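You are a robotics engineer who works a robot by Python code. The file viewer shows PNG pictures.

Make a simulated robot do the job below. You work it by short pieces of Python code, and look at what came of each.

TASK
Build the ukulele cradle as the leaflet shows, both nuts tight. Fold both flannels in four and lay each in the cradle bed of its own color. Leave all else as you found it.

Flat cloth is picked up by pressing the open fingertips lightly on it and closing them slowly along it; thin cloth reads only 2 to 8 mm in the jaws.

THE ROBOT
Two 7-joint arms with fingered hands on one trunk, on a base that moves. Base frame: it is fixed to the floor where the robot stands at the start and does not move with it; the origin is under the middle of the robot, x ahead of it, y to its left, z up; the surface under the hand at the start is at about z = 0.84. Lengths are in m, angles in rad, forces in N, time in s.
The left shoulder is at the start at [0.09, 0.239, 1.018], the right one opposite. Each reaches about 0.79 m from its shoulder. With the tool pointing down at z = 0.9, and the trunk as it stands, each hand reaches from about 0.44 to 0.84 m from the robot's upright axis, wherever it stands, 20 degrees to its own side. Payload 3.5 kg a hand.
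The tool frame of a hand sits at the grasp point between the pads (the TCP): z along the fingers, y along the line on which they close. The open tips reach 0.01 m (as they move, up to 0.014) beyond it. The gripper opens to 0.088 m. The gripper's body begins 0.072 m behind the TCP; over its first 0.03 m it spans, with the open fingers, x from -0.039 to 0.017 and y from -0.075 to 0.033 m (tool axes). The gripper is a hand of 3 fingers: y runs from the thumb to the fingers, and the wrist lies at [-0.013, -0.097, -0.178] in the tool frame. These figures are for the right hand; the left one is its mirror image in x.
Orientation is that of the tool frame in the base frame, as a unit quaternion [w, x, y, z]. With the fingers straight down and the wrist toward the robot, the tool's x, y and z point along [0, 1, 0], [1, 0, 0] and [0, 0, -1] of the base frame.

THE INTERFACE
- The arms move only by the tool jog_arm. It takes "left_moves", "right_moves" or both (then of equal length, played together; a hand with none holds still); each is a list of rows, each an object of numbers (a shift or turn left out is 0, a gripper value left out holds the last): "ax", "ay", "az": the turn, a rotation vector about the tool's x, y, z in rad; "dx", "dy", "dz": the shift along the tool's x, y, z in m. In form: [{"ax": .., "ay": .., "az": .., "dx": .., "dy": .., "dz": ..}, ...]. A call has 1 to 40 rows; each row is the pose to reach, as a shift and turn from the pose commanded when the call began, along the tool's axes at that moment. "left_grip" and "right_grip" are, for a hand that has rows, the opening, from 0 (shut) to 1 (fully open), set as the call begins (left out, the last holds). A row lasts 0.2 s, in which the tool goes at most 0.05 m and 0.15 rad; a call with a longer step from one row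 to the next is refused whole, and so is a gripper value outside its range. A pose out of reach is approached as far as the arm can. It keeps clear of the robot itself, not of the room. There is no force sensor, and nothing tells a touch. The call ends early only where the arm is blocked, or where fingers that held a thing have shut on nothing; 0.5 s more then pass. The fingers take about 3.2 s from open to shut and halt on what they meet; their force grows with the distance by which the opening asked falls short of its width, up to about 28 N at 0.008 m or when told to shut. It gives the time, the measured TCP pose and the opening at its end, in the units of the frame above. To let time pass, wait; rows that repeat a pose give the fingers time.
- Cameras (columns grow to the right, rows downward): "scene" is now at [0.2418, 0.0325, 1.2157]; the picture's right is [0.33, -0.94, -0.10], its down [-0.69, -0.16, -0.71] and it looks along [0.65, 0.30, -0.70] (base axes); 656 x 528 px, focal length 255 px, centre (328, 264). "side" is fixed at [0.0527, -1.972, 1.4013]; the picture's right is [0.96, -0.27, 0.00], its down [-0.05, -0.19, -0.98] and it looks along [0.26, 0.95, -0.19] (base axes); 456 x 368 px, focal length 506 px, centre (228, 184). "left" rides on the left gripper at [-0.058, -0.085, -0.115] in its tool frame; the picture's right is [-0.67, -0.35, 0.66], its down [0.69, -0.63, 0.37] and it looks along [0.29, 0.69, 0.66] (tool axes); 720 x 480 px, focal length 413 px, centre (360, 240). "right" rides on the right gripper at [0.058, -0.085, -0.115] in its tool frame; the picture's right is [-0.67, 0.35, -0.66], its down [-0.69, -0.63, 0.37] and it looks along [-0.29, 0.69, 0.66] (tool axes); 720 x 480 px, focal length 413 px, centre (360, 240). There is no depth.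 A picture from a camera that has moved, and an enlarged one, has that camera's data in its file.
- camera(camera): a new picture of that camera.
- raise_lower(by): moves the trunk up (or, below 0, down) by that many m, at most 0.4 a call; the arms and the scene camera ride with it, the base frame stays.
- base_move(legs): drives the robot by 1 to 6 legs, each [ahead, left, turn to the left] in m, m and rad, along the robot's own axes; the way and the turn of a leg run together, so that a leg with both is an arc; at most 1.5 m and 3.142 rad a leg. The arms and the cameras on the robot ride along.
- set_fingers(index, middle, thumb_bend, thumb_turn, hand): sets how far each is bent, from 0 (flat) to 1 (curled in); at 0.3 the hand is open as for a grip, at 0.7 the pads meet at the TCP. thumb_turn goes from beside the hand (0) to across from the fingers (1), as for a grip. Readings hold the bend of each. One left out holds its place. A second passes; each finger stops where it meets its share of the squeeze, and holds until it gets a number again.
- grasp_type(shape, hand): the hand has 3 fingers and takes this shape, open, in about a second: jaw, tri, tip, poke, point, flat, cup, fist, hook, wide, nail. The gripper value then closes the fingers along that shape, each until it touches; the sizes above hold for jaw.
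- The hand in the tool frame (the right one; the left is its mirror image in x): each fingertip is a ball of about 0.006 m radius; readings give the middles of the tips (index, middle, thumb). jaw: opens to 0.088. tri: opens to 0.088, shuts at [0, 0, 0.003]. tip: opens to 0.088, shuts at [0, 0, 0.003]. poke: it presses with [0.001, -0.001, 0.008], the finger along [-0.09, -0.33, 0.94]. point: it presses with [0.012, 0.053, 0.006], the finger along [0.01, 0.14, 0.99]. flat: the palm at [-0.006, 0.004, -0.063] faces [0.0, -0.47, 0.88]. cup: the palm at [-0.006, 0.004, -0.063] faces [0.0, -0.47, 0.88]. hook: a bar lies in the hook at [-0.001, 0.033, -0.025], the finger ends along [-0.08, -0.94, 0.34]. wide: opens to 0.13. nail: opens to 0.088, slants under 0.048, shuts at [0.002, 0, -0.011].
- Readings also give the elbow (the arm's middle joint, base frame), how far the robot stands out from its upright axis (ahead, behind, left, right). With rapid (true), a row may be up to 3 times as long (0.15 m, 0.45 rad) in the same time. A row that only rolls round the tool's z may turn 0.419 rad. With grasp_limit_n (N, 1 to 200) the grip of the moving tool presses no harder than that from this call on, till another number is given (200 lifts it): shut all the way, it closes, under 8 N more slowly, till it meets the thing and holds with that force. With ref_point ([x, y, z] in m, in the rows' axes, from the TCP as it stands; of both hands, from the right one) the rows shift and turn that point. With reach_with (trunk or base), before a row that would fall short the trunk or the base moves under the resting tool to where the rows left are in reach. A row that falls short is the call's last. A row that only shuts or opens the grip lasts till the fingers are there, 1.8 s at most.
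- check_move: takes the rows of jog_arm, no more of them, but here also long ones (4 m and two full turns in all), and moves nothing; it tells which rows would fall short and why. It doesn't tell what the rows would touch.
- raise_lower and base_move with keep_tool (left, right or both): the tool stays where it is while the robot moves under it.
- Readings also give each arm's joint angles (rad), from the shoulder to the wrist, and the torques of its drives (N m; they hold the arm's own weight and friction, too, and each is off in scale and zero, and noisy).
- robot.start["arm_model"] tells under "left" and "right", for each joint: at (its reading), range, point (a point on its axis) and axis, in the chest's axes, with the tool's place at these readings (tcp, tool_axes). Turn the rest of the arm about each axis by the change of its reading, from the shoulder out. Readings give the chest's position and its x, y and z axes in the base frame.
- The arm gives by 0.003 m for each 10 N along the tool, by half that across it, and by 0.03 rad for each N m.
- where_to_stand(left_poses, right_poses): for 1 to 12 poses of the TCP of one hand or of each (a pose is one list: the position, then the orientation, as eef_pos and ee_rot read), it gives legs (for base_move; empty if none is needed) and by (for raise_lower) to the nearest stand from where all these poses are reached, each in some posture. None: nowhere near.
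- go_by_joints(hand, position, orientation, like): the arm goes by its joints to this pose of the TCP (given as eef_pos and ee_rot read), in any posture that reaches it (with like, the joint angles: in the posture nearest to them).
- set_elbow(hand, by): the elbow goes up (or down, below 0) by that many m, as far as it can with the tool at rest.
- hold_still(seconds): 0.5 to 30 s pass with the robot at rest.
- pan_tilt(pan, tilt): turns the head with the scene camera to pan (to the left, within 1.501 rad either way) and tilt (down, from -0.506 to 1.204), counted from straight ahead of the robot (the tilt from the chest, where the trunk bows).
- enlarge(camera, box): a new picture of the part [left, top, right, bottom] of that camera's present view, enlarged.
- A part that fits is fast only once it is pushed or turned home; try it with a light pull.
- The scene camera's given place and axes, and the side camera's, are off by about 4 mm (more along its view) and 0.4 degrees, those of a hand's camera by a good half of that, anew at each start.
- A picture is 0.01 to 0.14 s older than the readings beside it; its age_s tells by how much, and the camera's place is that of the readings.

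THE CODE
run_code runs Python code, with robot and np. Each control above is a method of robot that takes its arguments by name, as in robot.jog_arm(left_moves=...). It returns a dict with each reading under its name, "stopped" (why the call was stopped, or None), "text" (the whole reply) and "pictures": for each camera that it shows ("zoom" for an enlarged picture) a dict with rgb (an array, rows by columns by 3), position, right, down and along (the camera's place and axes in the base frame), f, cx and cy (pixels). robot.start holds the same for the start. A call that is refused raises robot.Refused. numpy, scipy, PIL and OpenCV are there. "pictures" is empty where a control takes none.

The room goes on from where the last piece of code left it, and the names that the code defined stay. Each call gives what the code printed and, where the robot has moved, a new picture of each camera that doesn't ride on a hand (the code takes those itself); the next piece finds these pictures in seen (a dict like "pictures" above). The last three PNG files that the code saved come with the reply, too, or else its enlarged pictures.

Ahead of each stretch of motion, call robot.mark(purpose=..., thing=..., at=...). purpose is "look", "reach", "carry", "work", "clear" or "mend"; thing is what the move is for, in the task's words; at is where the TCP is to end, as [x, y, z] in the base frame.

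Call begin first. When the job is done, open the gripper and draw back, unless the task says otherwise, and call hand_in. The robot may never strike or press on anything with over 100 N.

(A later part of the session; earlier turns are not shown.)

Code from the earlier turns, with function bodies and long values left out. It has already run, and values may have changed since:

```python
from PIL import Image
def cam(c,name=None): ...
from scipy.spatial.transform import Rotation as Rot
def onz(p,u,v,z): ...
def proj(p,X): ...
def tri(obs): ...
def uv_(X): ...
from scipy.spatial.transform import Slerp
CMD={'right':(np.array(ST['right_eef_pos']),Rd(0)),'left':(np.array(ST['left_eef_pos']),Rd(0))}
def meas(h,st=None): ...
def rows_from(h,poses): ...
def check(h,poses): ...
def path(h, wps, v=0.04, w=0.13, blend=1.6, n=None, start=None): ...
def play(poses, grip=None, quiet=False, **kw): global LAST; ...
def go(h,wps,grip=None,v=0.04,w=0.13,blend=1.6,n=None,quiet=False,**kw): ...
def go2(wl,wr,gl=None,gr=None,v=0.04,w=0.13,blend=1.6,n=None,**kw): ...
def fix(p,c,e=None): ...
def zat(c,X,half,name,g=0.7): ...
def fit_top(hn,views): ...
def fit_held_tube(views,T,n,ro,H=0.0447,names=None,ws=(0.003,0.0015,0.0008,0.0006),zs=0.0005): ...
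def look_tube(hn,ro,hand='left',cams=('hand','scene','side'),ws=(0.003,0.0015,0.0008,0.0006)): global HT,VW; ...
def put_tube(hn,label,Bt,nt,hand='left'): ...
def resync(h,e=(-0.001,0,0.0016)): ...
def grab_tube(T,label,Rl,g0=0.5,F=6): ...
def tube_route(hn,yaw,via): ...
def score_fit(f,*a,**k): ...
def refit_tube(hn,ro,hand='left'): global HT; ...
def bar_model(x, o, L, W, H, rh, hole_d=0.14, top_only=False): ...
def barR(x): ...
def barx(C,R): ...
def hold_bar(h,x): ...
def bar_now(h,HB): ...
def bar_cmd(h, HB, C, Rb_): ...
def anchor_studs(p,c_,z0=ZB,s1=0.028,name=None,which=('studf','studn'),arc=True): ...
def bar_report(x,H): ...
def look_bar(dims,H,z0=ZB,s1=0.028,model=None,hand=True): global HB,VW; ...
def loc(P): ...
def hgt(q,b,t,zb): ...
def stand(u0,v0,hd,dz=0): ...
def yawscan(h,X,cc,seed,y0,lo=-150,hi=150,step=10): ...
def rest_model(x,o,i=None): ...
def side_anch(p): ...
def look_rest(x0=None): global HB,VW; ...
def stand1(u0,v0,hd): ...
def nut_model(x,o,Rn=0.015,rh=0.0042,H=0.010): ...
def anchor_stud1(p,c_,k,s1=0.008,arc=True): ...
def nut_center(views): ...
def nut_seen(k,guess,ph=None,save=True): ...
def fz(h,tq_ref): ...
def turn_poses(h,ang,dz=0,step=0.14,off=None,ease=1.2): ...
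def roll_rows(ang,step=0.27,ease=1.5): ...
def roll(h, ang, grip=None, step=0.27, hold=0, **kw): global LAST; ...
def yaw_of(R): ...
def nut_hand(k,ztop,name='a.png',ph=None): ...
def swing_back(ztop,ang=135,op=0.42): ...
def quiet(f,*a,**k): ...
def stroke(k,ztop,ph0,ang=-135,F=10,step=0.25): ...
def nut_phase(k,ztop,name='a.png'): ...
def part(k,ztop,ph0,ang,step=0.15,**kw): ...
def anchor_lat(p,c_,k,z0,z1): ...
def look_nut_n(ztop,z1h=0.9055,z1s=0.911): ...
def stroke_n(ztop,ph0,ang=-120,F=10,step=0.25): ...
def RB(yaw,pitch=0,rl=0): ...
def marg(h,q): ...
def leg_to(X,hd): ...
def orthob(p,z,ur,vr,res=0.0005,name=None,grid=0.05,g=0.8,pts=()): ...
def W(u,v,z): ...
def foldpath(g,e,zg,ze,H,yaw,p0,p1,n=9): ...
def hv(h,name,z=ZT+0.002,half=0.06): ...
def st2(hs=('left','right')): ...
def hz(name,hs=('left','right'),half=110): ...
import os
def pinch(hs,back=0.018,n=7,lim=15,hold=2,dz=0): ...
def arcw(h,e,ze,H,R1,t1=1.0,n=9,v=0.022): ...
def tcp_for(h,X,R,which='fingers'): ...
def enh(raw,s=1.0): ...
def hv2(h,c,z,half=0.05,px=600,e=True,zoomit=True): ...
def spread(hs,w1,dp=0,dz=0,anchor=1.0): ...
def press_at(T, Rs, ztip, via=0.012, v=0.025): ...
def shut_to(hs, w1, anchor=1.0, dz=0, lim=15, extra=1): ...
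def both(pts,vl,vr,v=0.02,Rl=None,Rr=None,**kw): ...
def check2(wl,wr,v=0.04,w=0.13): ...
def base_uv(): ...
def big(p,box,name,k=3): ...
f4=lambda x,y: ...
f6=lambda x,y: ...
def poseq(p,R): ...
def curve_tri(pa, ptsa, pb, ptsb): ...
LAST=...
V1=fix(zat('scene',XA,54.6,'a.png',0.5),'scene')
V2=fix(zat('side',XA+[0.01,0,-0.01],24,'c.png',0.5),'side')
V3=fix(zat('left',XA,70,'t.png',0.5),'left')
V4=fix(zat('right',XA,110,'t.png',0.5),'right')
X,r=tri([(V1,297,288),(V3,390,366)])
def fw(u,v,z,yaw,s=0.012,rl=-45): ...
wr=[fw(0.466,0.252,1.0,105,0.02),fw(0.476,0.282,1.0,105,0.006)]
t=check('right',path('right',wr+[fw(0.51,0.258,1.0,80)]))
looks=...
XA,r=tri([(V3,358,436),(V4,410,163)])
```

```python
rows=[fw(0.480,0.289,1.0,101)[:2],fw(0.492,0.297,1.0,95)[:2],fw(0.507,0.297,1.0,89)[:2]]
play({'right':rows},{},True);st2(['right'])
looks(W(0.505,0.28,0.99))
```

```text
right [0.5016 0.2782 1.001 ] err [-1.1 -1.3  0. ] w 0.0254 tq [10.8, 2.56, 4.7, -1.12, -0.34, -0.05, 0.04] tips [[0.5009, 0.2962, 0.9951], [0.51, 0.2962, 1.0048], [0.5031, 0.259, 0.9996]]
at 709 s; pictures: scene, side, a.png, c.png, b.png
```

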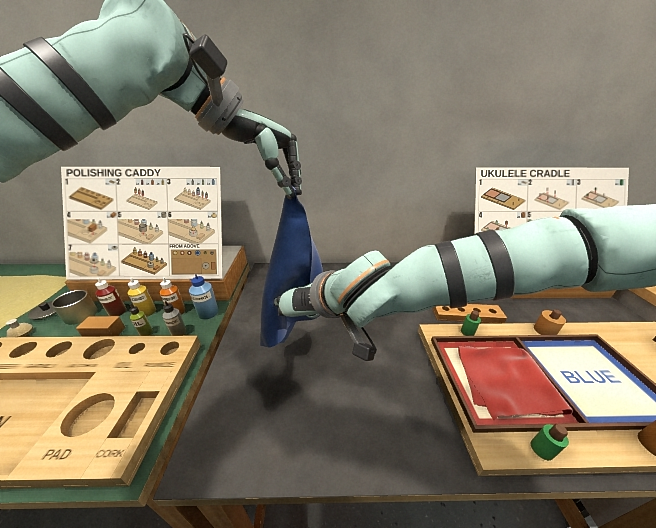

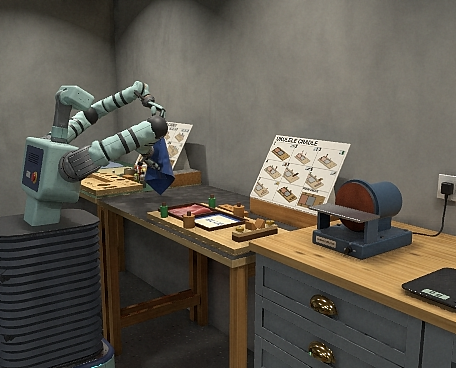

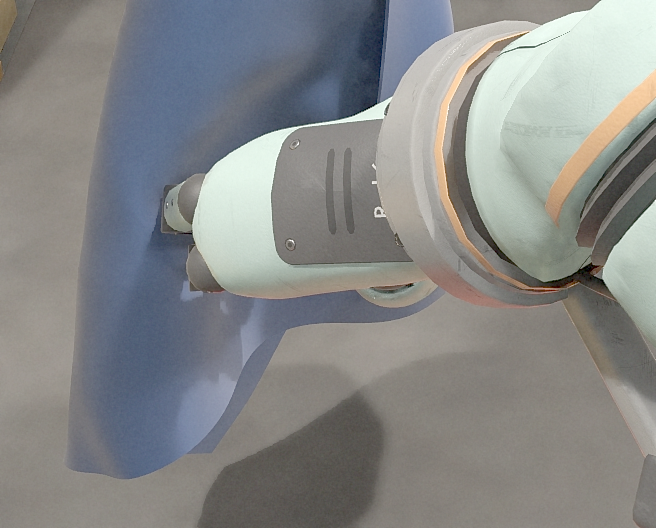

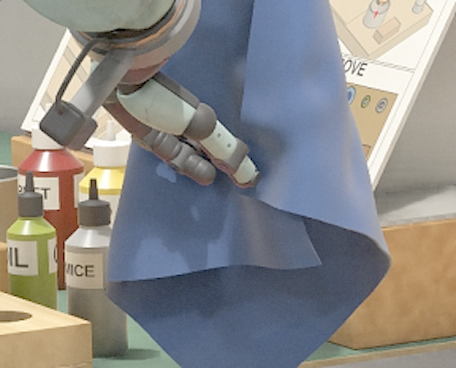

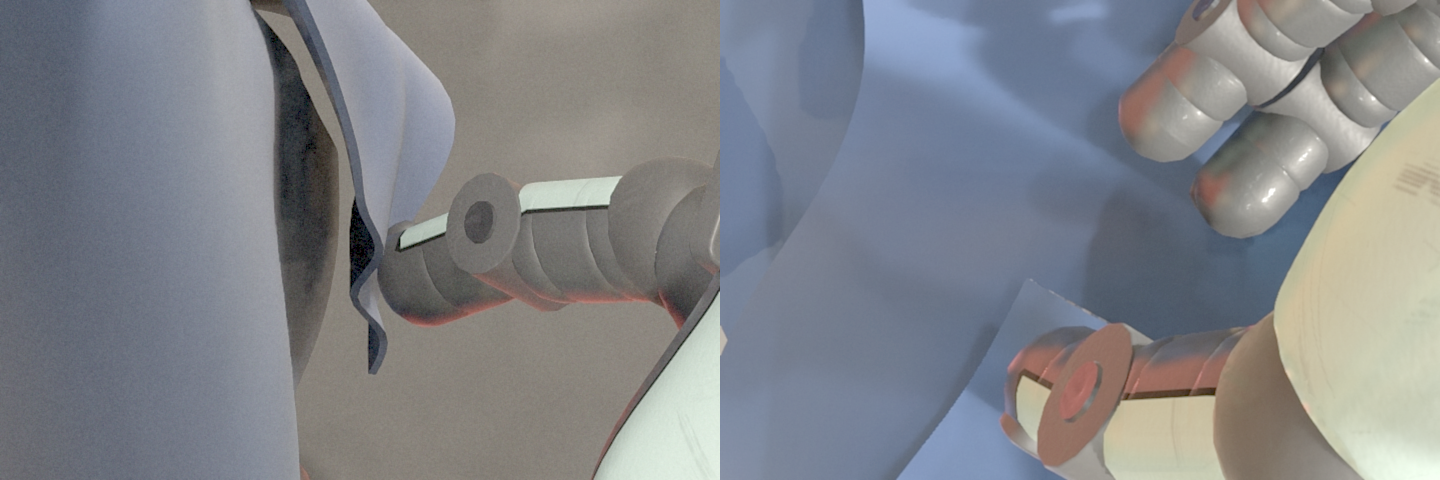

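```python
XA,r=tri([(V3,373,374),(V4,311,279)]);print('A',uv_(XA),r)
p,R=meas('right');print('in tool',R.T@(XA-p))
b1=curve_tri(V4,[(285,335),(262,370),(220,425)],V2,[(232,182),(255,195),(275,210),(320,220),(360,235),(388,255)])
s1=curve_tri(V4,[(350,300),(385,320)],V3,[(373,374),(380,335),(358,295),(375,250),(358,190)])
print([ (R.T@(x-p)).round(4) for x in b1+s1])
```

```text
A [0.506  0.2729 0.987 ] [0.0007 0.0007]
in tool [ 0.0067 -0.0052  0.0131]
(285, 335) [368. 241.] [0.6133 0.3251 0.943 ] [0. 0.]
(262, 370) [369. 241.] [0.6066 0.3128 0.9452] [0. 0.]
(220, 425) [269. 206.] [0.517  0.2585 0.9812] [0. 0.]
(350, 300) [374. 367.] [0.5057 0.2724 0.9923] [0. 0.]
(385, 320) [377. 351.] [0.5053 0.2711 0.9973] [0. 0.]
[array([-0.0382,  0.0488,  0.1192]), array([-0.0351,  0.0363,  0.1131]), array([ 0.0028, -0.0194,  0.0251]), array([ 0.0031, -0.0057,  0.0092]), array([-0.0001, -0.007 ,  0.0053])]
at 709 s; pictures: none, as the robot has not moved
```

```python
go('right',[(W(0.518,0.266,1.001),RB(74,0,-45),0.006)],w=0.08,quiet=True)
looks(W(0.515,0.265,0.995))
XA_=proj(V4,meas('right')[0]);st2(['right'])
```

```text
right [0.5168 0.2647 1.0001] err [-0.6 -1.7 -0.9] w 0.0254 tq [10.47, 3.05, 4.79, -1.01, -0.37, -0.15, 0.03] tips [[0.5209, 0.2822, 0.9942], [0.5296, 0.28, 1.004], [0.5134, 0.2458, 0.9987]]
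at 711 s; pictures: scene, side, a.png, c.png, b.png
```

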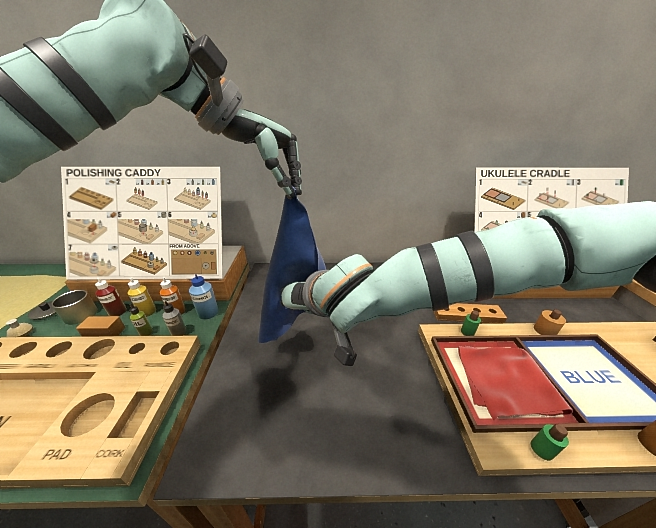

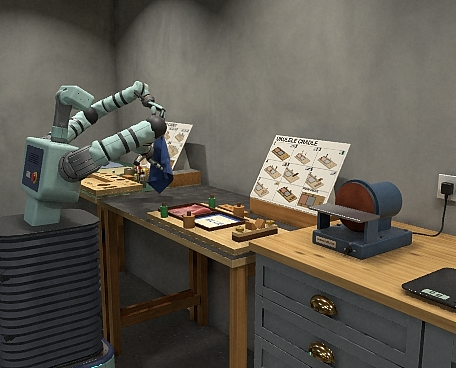

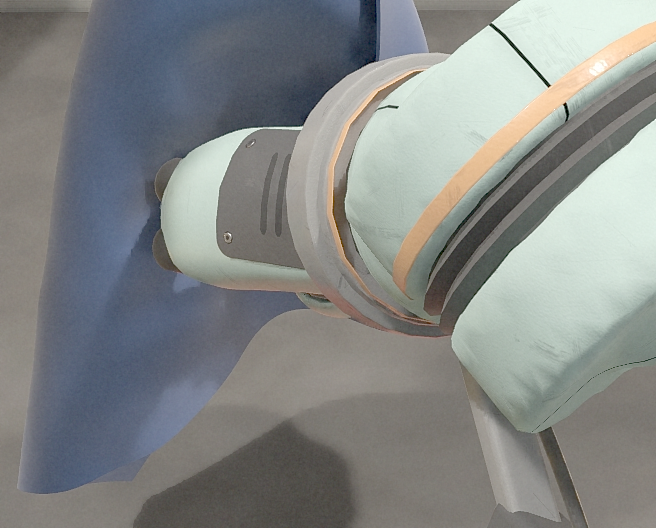

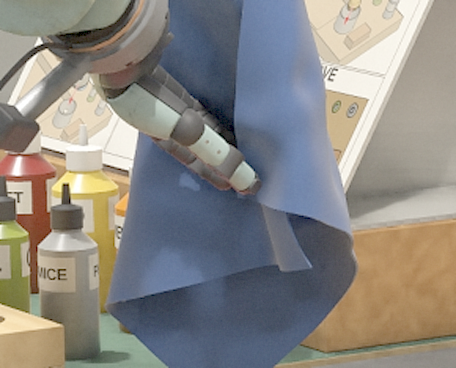

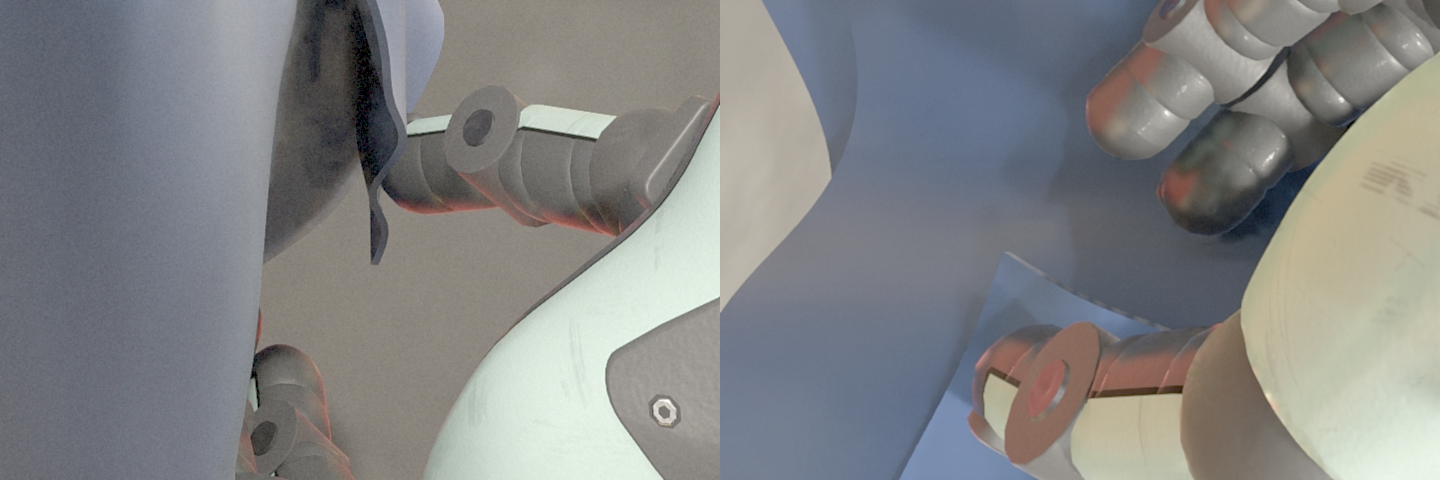

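```python
XA,r=tri([(V3,375,264),(V4,287,252)]);print('A',uv_(XA),r)
p,R=meas('right');print('in tool',R.T@(XA-p))
s1=curve_tri(V4,[(350,292),(440,327)],V3,[(375,264),(383,230),(375,195),(403,135),(385,80),(372,0)])
b1=curve_tri(V4,[(255,315),(225,390),(190,460)],V2,[(235,190),(260,203),(285,212),(320,220)])
print([ (R.T@(x-p)).round(4) for x in s1+b1])
```

```text
A [0.5154 0.2608 0.9877] [0.0006 0.0006]
in tool [ 0.009  -0.0042  0.0085]
(350, 292) [380. 242.] [0.5145 0.2588 0.9966] [0. 0.]
(440, 327) [380. 216.] [0.5137 0.2579 1.0077] [0. 0.]
(255, 315) [285. 212.] [0.544  0.2609 0.9768] [0.0004 0.0004]
(225, 390) [285. 212.] [0.5373 0.2491 0.9794] [0.0001 0.0001]
(190, 460) [285. 212.] [0.5315 0.2391 0.9813] [0.0003 0.0003]
[array([ 0.003 , -0.0063,  0.002 ]), array([-0.0046, -0.0074, -0.0061]), array([-0.0027,  0.0037,  0.0357]), array([-0.0023, -0.0094,  0.0316]), array([-0.0016, -0.0206,  0.0282])]
at 711 s; pictures: none, as the robot has not moved
```

```python
go('right',[(W(0.526,0.252,1.0),None,0.006)],quiet=True)
looks(W(0.52,0.255,0.995));st2(['right'])
```

```text
right [0.5246 0.2505 0.9999] err [-0.8 -1.9 -0.1] w 0.0254 tq [10.8, 3.2, 4.77, -1.0, -0.26, -0.09, 0.07] tips [[0.5286, 0.268, 0.994], [0.5373, 0.2658, 1.0038], [0.5211, 0.2316, 0.9985]]
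at 713 s; pictures: scene, side, a.png, c.png, b.png
```

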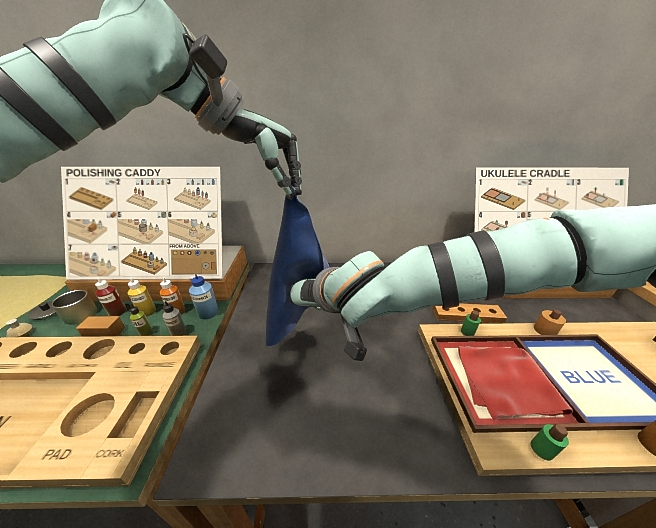

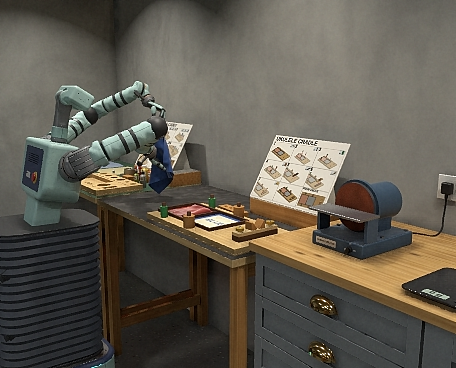

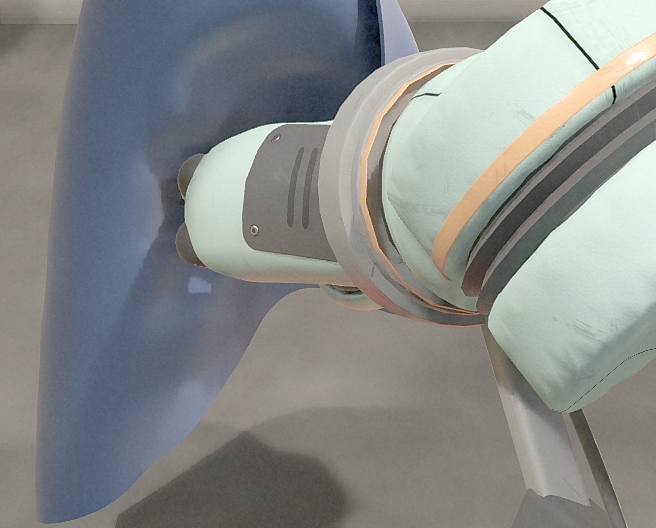

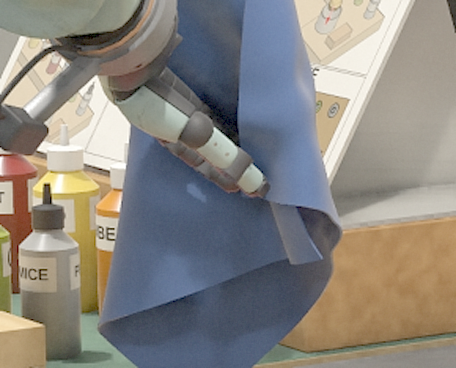

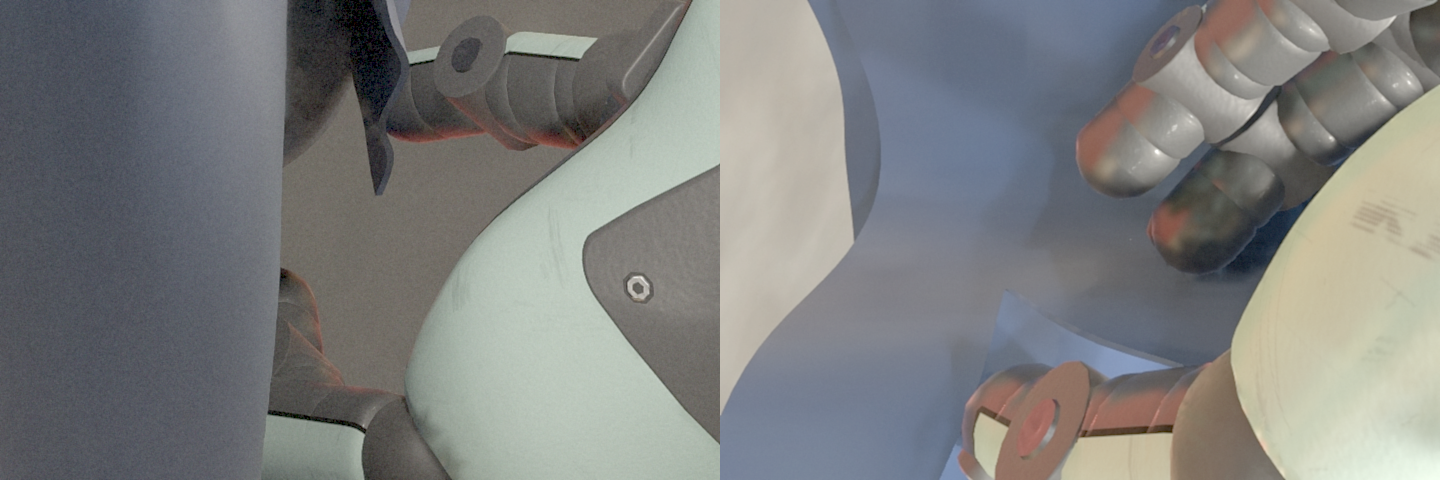

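```python
go('right',[fw(0.524,0.272,1.0,92,0.006)],w=0.07,quiet=True)
looks(W(0.515,0.255,0.995));st2(['right'])
```

```text
right [0.5199 0.2524 1.0011] err [-0.5 -1.7  0.1] w 0.0254 tq [10.9, 2.89, 4.31, -1.09, -0.08, 0.06, 0.04] tips [[0.5184, 0.2704, 0.9953], [0.5274, 0.2709, 1.0051], [0.5225, 0.2334, 0.9996]]
at 716 s; pictures: scene, side, a.png, c.png, b.png
```

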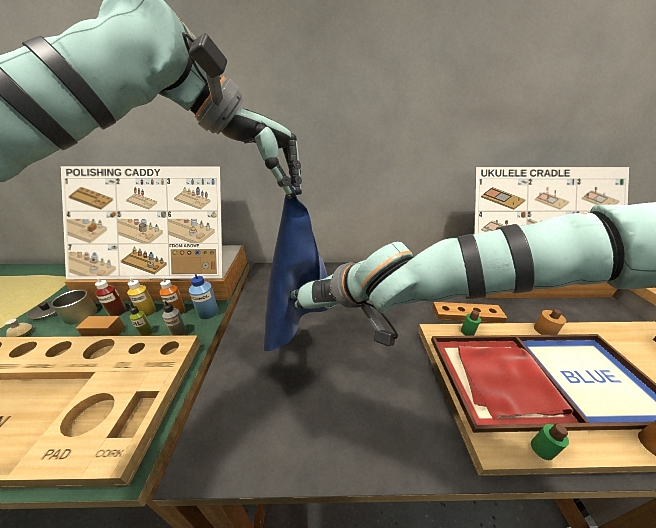

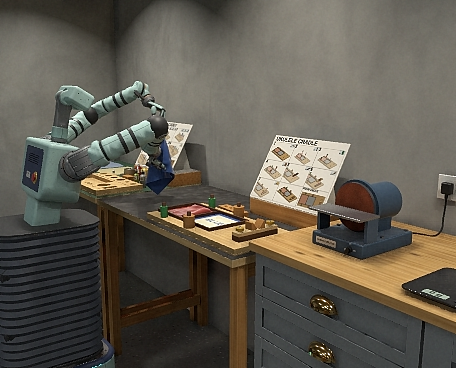

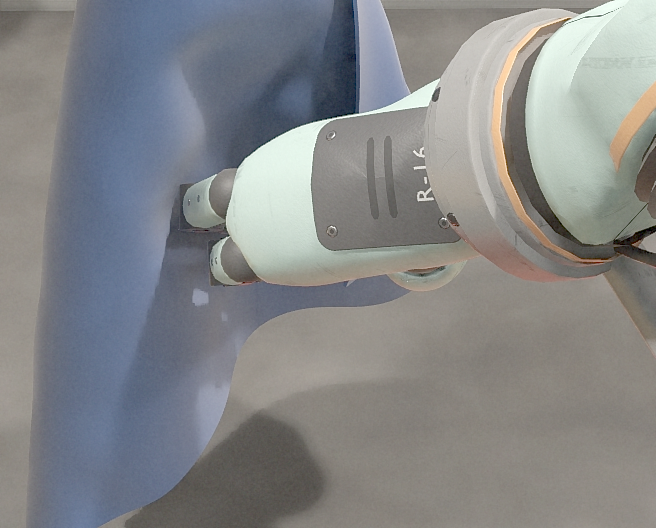

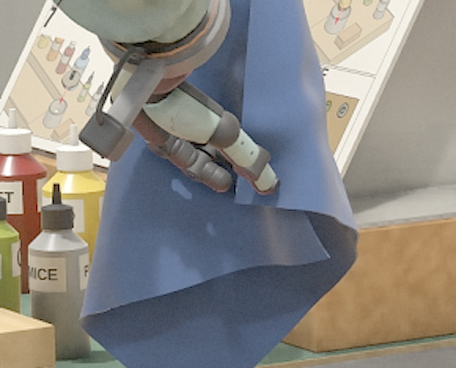

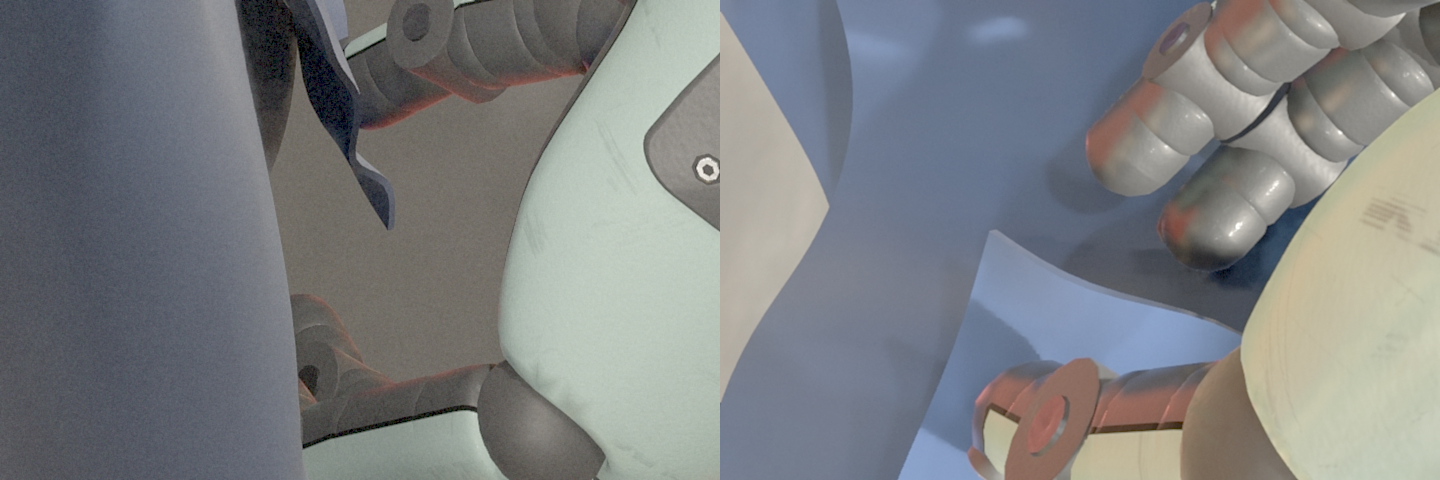

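```python
XA,r=tri([(V3,390,229),(V4,273,231),(V2,236,203)]);print('A',uv_(XA),r)
p,R=meas('right');print('in tool',R.T@(XA-p))
s1=curve_tri(V4,[(350,277),(440,305)],V3,[(390,229),(385,185),(355,160),(357,100),(340,55),(310,0)])
print([(R.T@(x-p)).round(4) for x in s1])
ok=uv_(XA)[0]<0.517
if ok:
    p,R=CMD['right'];tgt=p-0.007*R[:,1]
    play({'right':[(p+(tgt-p)*min(1,k/5),R) for k in range(1,9)]},{'right':0.0},True,grasp_limit_n=8);st2(['right'])
    looks(W(0.52,0.25,0.995))
```

```text
A [0.5135 0.2499 0.9865] [0.0005 0.0013 0.0012]
in tool [ 0.0149 -0.0023  0.0057]
(350, 277) [387. 202.] [0.5133 0.2484 0.9969] [0. 0.]
(440, 305) [378. 179.] [0.5137 0.2485 1.0073] [0. 0.]
[array([ 0.0078, -0.0038, -0.0018]), array([ 0.0001, -0.0036, -0.0089])]
right [0.5206 0.2454 1.0003] err [-0.1 -1.6 -0.7] w 0.0 tq [10.62, 2.31, 4.47, -1.06, -0.09, 0.04, 0.04] tips [[0.5194, 0.2455, 0.9942], [0.5299, 0.2445, 1.0056], [0.5223, 0.2362, 0.9981]]
at 720 s; pictures: scene, side, a.png, c.png, b.png
```

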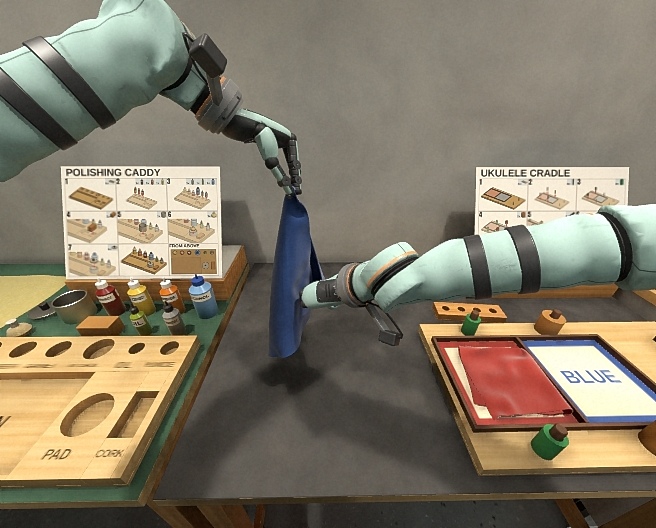

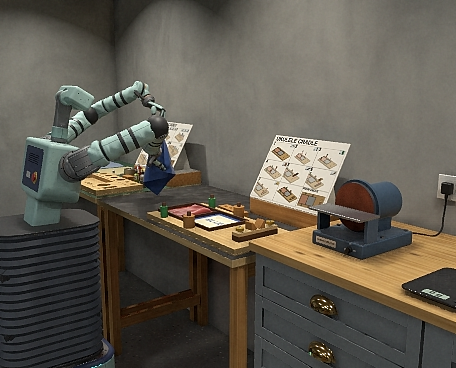

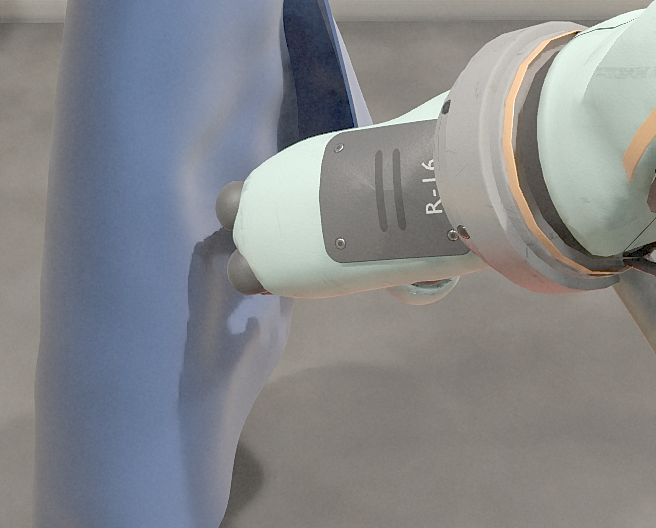

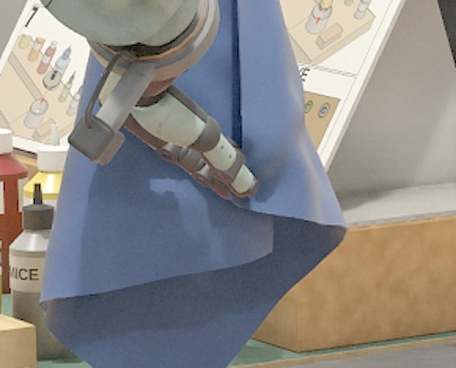

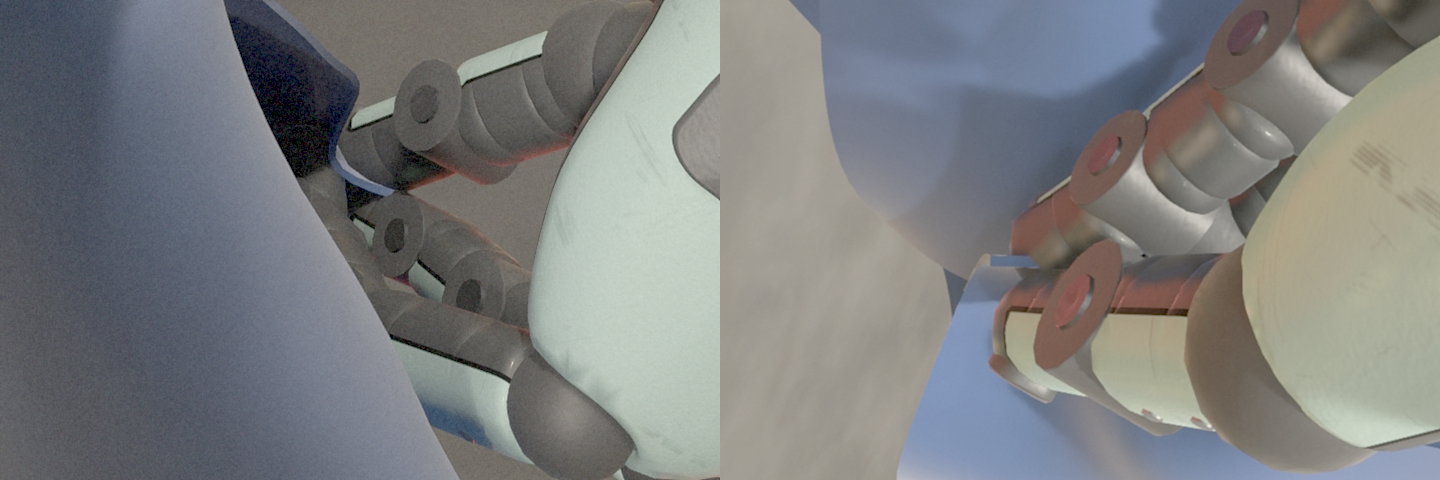

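```python
robot.mark(purpose='work',thing='blue flannel',at=W(0.45,0.12,1.15).tolist())
pL0,pR0=uv_(CMD['left'][0]),uv_(CMD['right'][0]);pL1=np.array([0.45,0.34,1.15])
d0=pR0-pL0;L0=np.linalg.norm(d0);d0/=L0;d1=np.array([0,-1.,0]);om=np.arccos(d0@d1)
sl=Slerp([0,1],Rot.from_matrix([CMD['left'][1],RB(-90,-5,0)]));sr=Slerp([0,1],Rot.from_matrix([CMD['right'][1],RB(90,-5,0)]))
wl=[];wr=[]
for t in np.linspace(0,1,8)[1:]:
    d=(d0*np.sin((1-t)*om)+d1*np.sin(t*om))/np.sin(om)*(L0-0.002+0.002*t);l_=pL0+(pL1-pL0)*np.array([t,t,t*t])
    wl.append((W(*l_),sl(t).as_matrix(),0.02));wr.append((W(*(l_+d)),sr(t).as_matrix(),0.02))
# same timing for both hands
def keyed(ws,h,N):
    P=[CMD[h][0]]+[w_[0] for w_ in ws];Rs=Slerp(np.linspace(0,1,len(P)),Rot.from_matrix([CMD[h][1]]+[w_[1] for w_ in ws]));P=np.array(P);out=[]
    for k in range(1,N+1):
        s=k/N;s=0.5*s+0.5*(s*s*(3-2*s));out.append((np.array([np.interp(s,np.linspace(0,1,len(P)),P[:,i]) for i in range(3)]),Rs(s).as_matrix()))
    return out
pl_,pr_=keyed(wl,'left',16),keyed(wr,'right',16)
t=robot.check_move(left_moves=rows_from('left',pl_),right_moves=rows_from('right',pr_))['text'];print(t,L0)
if t.startswith('every row'):
    play({'left':pl_,'right':pr_},{},True);st2()
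    print(LAST['left_joint angles'],LAST['right_joint angles'])
    V1=fix(zat('scene',W(0.46,0.23,1.03),140,'a.png',0.6),'scene');V2=fix(zat('side',W(0.46,0.23,1.02),62,'c.png',0.6),'side');hz('b.png',half=340)
```

```text
every row is in reach
left fingertips at the last pose, as now bent (base frame): [[0.291, 0.477, 1.147], [0.304, 0.482, 1.145], [0.294, 0.486, 1.148]]
right fingertips at the last pose, as now bent (base frame): [[0.369, 0.275, 1.147], [0.383, 0.279, 1.146], [0.376, 0.268, 1.148]] 0.21666236522472268
left [0.4496 0.3375 1.1508] err [ 0.5 -2.5  0.8] w 0.0 tq [11.74, 4.06, 4.94, -1.66, -0.1, -0.22, -0.01] tips [[0.4456, 0.337, 1.1474], [0.4592, 0.3339, 1.1452], [0.4522, 0.3433, 1.1486]]
right [0.4491 0.1219 1.15  ] err [-0.3 -1.7  0. ] w 0.0 tq [10.04, 2.4, 4.31, -1.73, -0.06, -0.31, 0.0] tips [[0.4444, 0.1209, 1.1484], [0.4585, 0.1222, 1.1453], [0.448, 0.1122, 1.1482]]
[1.915, 1.033, -0.967, 1.478, 2.74, -1.892, 0.091] [2.107, 1.11, -1.302, 1.47, 2.861, -1.716, -0.14]
at 724 s; pictures: scene, side, a.png, c.png, b.png
```

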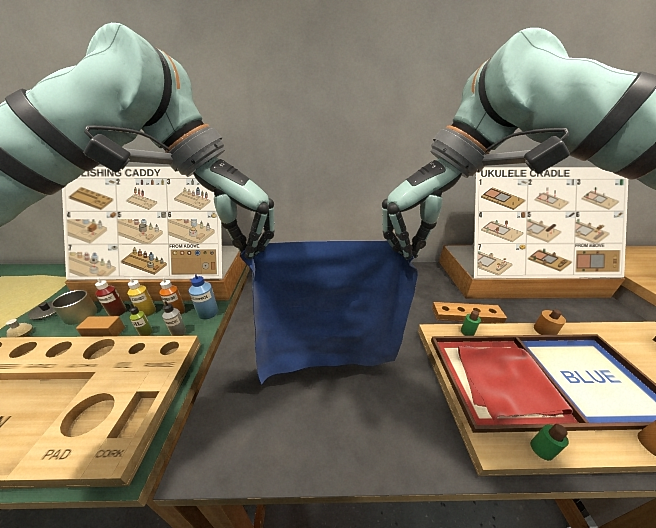

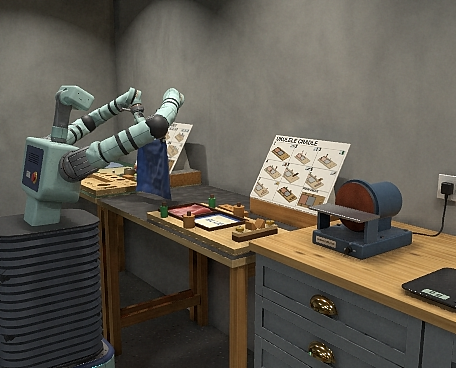

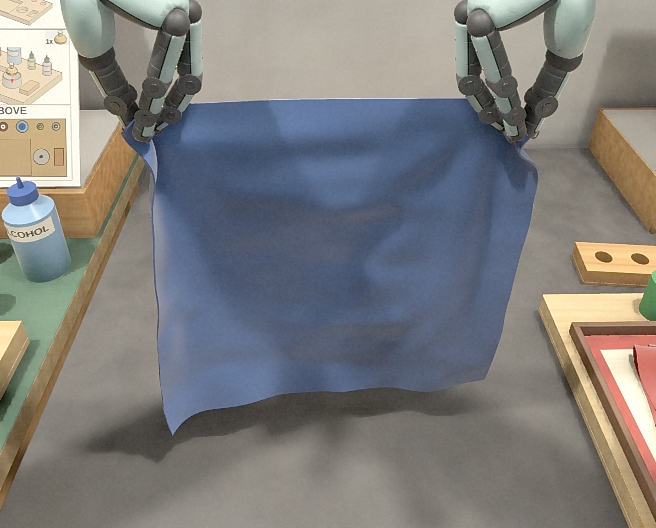

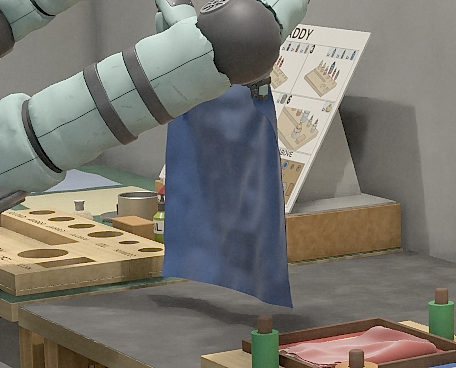

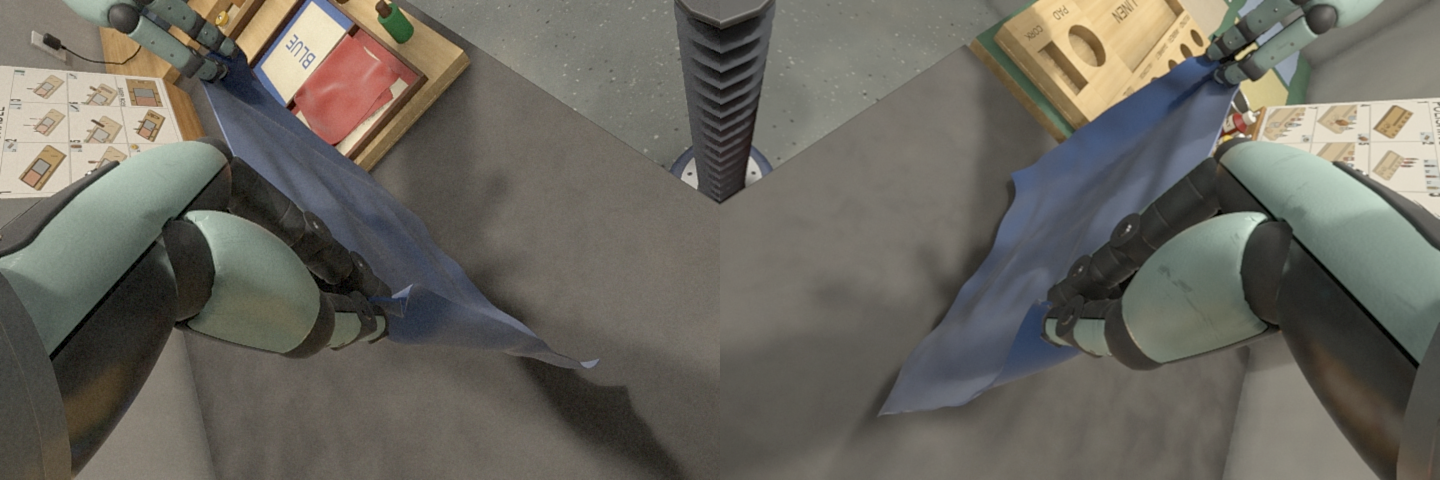

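```python
V3=fix(cam('left'),'left');V4=fix(cam('right'),'right')
X,r=tri([(V1,174,436),(V2,160,276)]);print('D',uv_(X),r)
X,r=tri([(V1,485,379),(V2,292,307)]);print('B',uv_(X),r)
curve_tri(V1,[(200,412),(270,397),(340,391),(420,389)],V2,[(160,276),(190,278),(215,286),(250,296),(270,303),(292,307)])
a=onz(V1,185,103,1.155);b_=onz(V1,462,98,1.155);print(uv_(a),uv_(b_))
```

```text
D [0.4223 0.3503 0.8854] [0.0002 0.0002]
B [0.4733 0.0945 0.8833] [0.0001 0.0001]
(200, 412) [181. 277.] [0.4443 0.3339 0.8835] [0.0001 0.0001]
(270, 397) [211. 285.] [0.459  0.2782 0.8814] [0.0001 0.0001]
(340, 391) [237. 292.] [0.4648 0.2194 0.8808] [0.0001 0.0001]
(420, 389) [263. 301.] [0.465  0.1516 0.8822] [0. 0.]
[0.4648 0.3163 1.155 ] [0.4703 0.1486 1.155 ]
at 724 s; pictures: none, as the robot has not moved
```

```python
robot.mark(purpose='work',thing='blue flannel',at=W(0.41,0.124,0.858).tolist())
sep=uv_(CMD['left'][0])[1]-uv_(CMD['right'][0])[1];print(sep)
DR=[(0.385,0.245,1.14),(0.375,0.248,1.12),(0.39,0.244,1.104),(0.435,0.236,1.072),(0.532,0.234,0.975)]
wl=[(W(u,v+sep/2,z),None,0.018) for u,v,z in DR];wr=[(W(u,v-sep/2,z),None,0.018) for u,v,z in DR]
t=check2(wl+[(W(0.40,0.342,0.858),None)],wr+[(W(0.40,0.126,0.858),None)]);print(t)
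if t.startswith('every row'):
    go2(wl,wr,quiet=True);st2()
    S=fix(zat('scene',W(0.48,0.235,0.87),115,'c.png',0.7),'scene');zat('side',W(0.47,0.235,0.90),50,'a.png')
    orthob(S,0.842,(0.32,0.60),(0.05,0.45),name='b.png');None
```

```text
0.21666236522472274
every row is in reach
left fingertips at the last pose, as now bent (base frame): [[0.244, 0.462, 0.855], [0.258, 0.464, 0.852], [0.248, 0.47, 0.856]]
right fingertips at the last pose, as now bent (base frame): [[0.322, 0.259, 0.856], [0.336, 0.266, 0.853], [0.329, 0.253, 0.856]]
left [0.5313 0.3406 0.9754] err [-0.1 -1.8  0.4] w 0.0 tq [13.33, 6.86, 5.67, -0.29, -0.24, -0.1, 0.01] tips [[0.5273, 0.3402, 0.972], [0.5409, 0.3371, 0.9698], [0.5339, 0.3465, 0.9732]]
right [0.5306 0.1245 0.9746] err [-0.9 -1.6 -0.4] w 0.0 tq [11.96, 5.51, 4.56, -0.41, -0.18, -0.16, 0.04] tips [[0.5258, 0.1235, 0.973], [0.5399, 0.1248, 0.9698], [0.5295, 0.1148, 0.9728]]
at 729 s; pictures: scene, side, c.png, a.png, b.png
```

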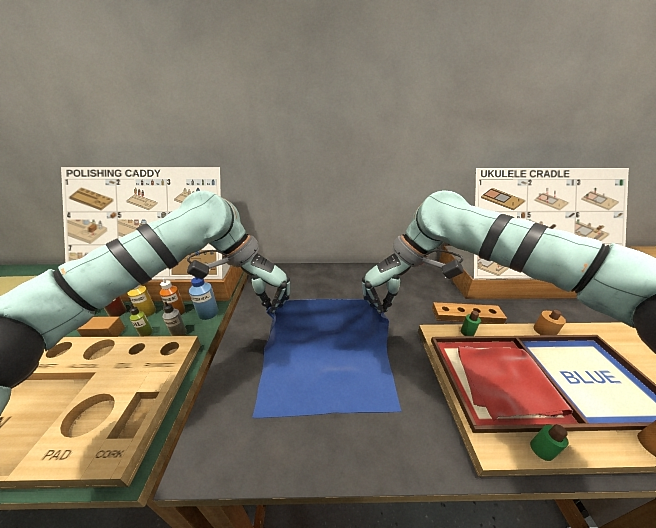

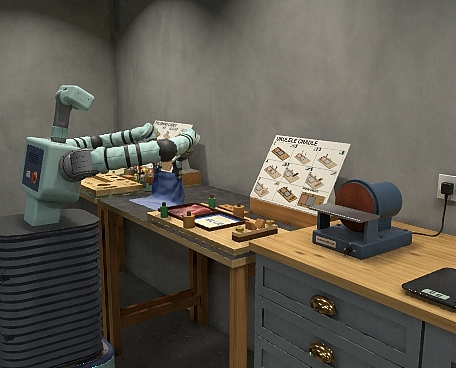

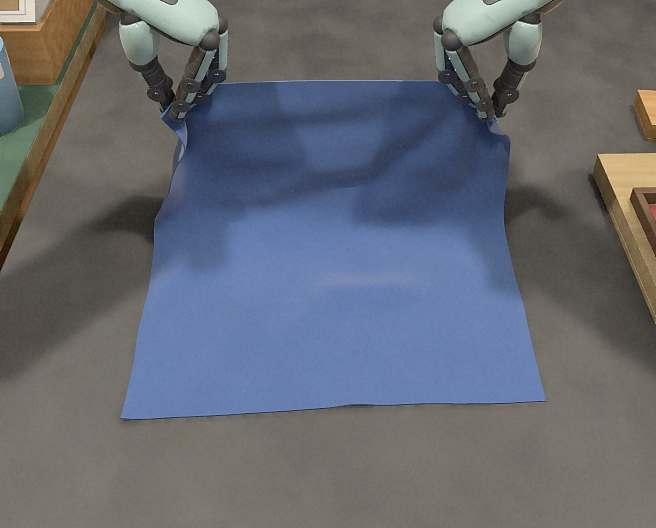

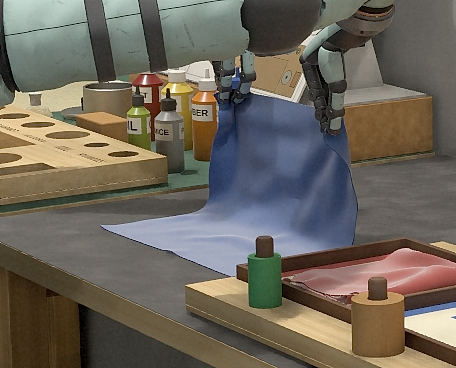

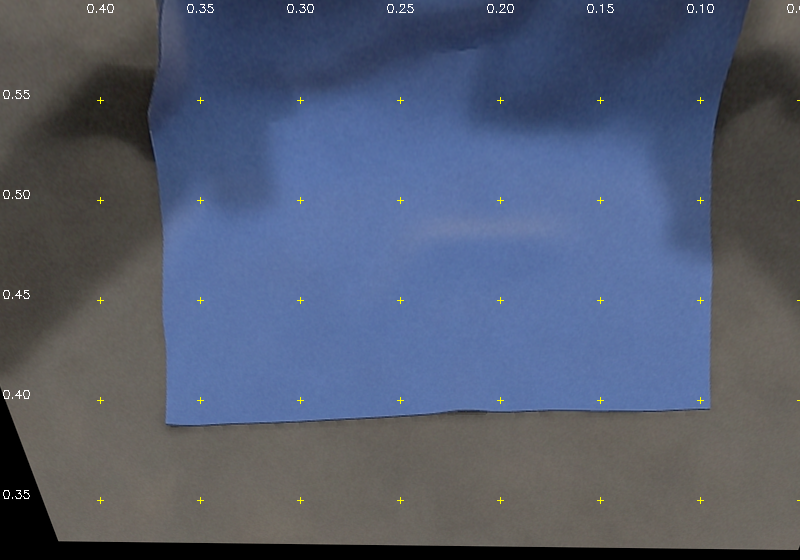

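```python
RT=[(0.517,0.953),(0.445,0.895),(0.406,0.868)]
go2([(W(u-0.003,0.2325+sep/2,z),None,0.016) for u,z in RT],[(W(u+0.003,0.2325-sep/2,z),None,0.016) for u,z in RT],quiet=True);st2()
S=fix(zat('scene',W(0.46,0.235,0.86),105,'c.png',0.7),'scene');zat('side',W(0.46,0.235,0.875),42,'a.png')
hz('b.png',half=260)
print(uv_(onz(S,328,264,0.85)))
```

```text
left [0.4024 0.3398 0.8688] err [-0.1 -1.2  0.8] w 0.0 tq [10.8, 6.13, 5.26, -0.23, -0.14, -0.22, 0.03] tips [[0.3985, 0.3393, 0.8654], [0.4121, 0.3362, 0.8632], [0.4051, 0.3456, 0.8666]]
right [0.4083 0.1233 0.868 ] err [-0.4 -1.1  0. ] w 0.0 tq [9.54, 4.03, 4.61, 0.05, 0.0, -0.31, 0.02] tips [[0.4036, 0.1223, 0.8664], [0.4176, 0.1236, 0.8632], [0.4072, 0.1136, 0.8662]]
[0.4658 0.2356 0.85  ]
at 736 s; pictures: scene, side, c.png, a.png, b.png
```

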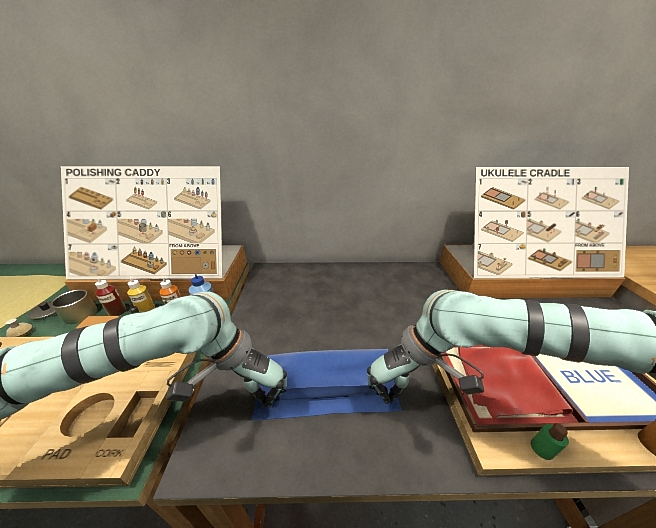

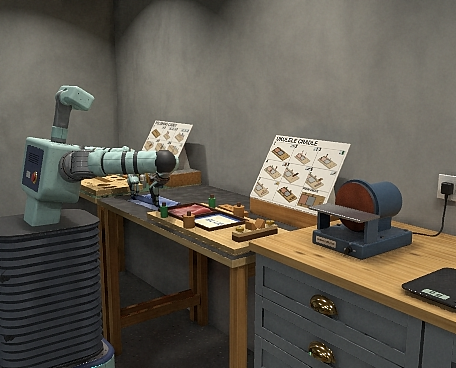

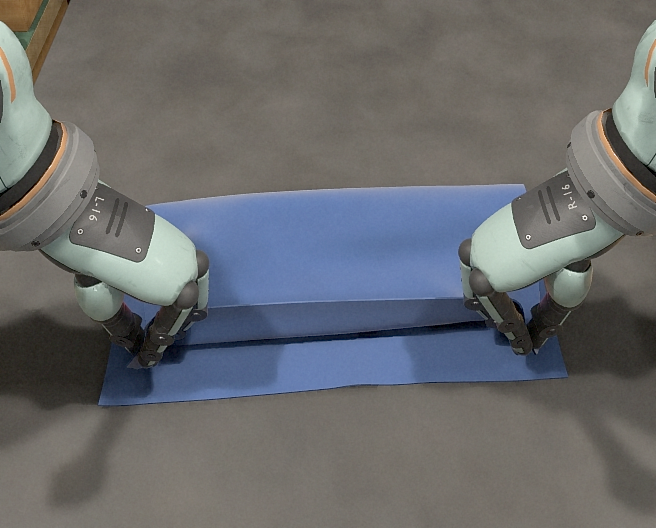

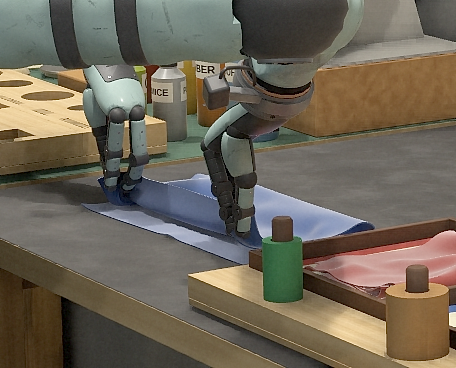

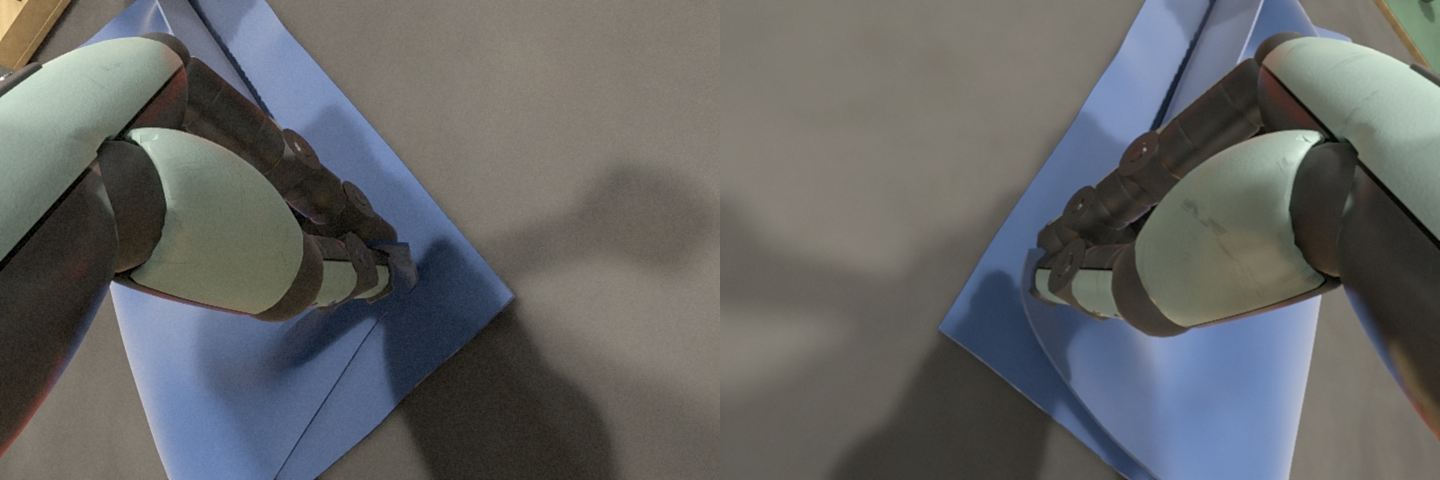

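```python
print([uv_(onz(S,*a,0.848)).round(3) for a in ((160,203),(240,194),(340,188),(440,185),(522,184))],[uv_(onz(S,*a,0.842)).round(3) for a in ((98,405),(340,386),(568,377))])
wl=[(W(0.383,0.2325+sep/2,0.856),None,0.008)];wr=[(W(0.391,0.2325-sep/2,0.856),None,0.008)]
go2(wl,wr,quiet=True);st2()
S=fix(zat('scene',W(0.46,0.235,0.86),105,'c.png',0.7),'scene');zat('side',W(0.44,0.235,0.87),34,'a.png')
hz('b.png',half=260)
```

```text
[array([0.517, 0.355, 0.848]), array([0.524, 0.299, 0.848]), array([0.528, 0.227, 0.848]), array([0.53 , 0.154, 0.848]), array([0.53 , 0.094, 0.848])] [array([0.383, 0.367, 0.842]), array([0.392, 0.229, 0.842]), array([0.396, 0.094, 0.842])]
left [0.3827 0.339  0.8578] err [ 0.4 -1.8  1.8] w 0.0 tq [8.58, 6.82, 4.68, -0.27, 0.04, -0.34, 0.0] tips [[0.3787, 0.3385, 0.8544], [0.3931, 0.3357, 0.8523], [0.3853, 0.3448, 0.8556]]
right [0.3902 0.1223 0.8559] err [-0.1 -2.  -0.1] w 0.0 tq [9.38, 4.45, 4.39, -0.15, 0.04, -0.29, 0.02] tips [[0.3855, 0.1214, 0.8543], [0.3995, 0.1226, 0.8511], [0.3894, 0.114, 0.8537]]
at 743 s; pictures: scene, side, c.png, a.png, b.png
```

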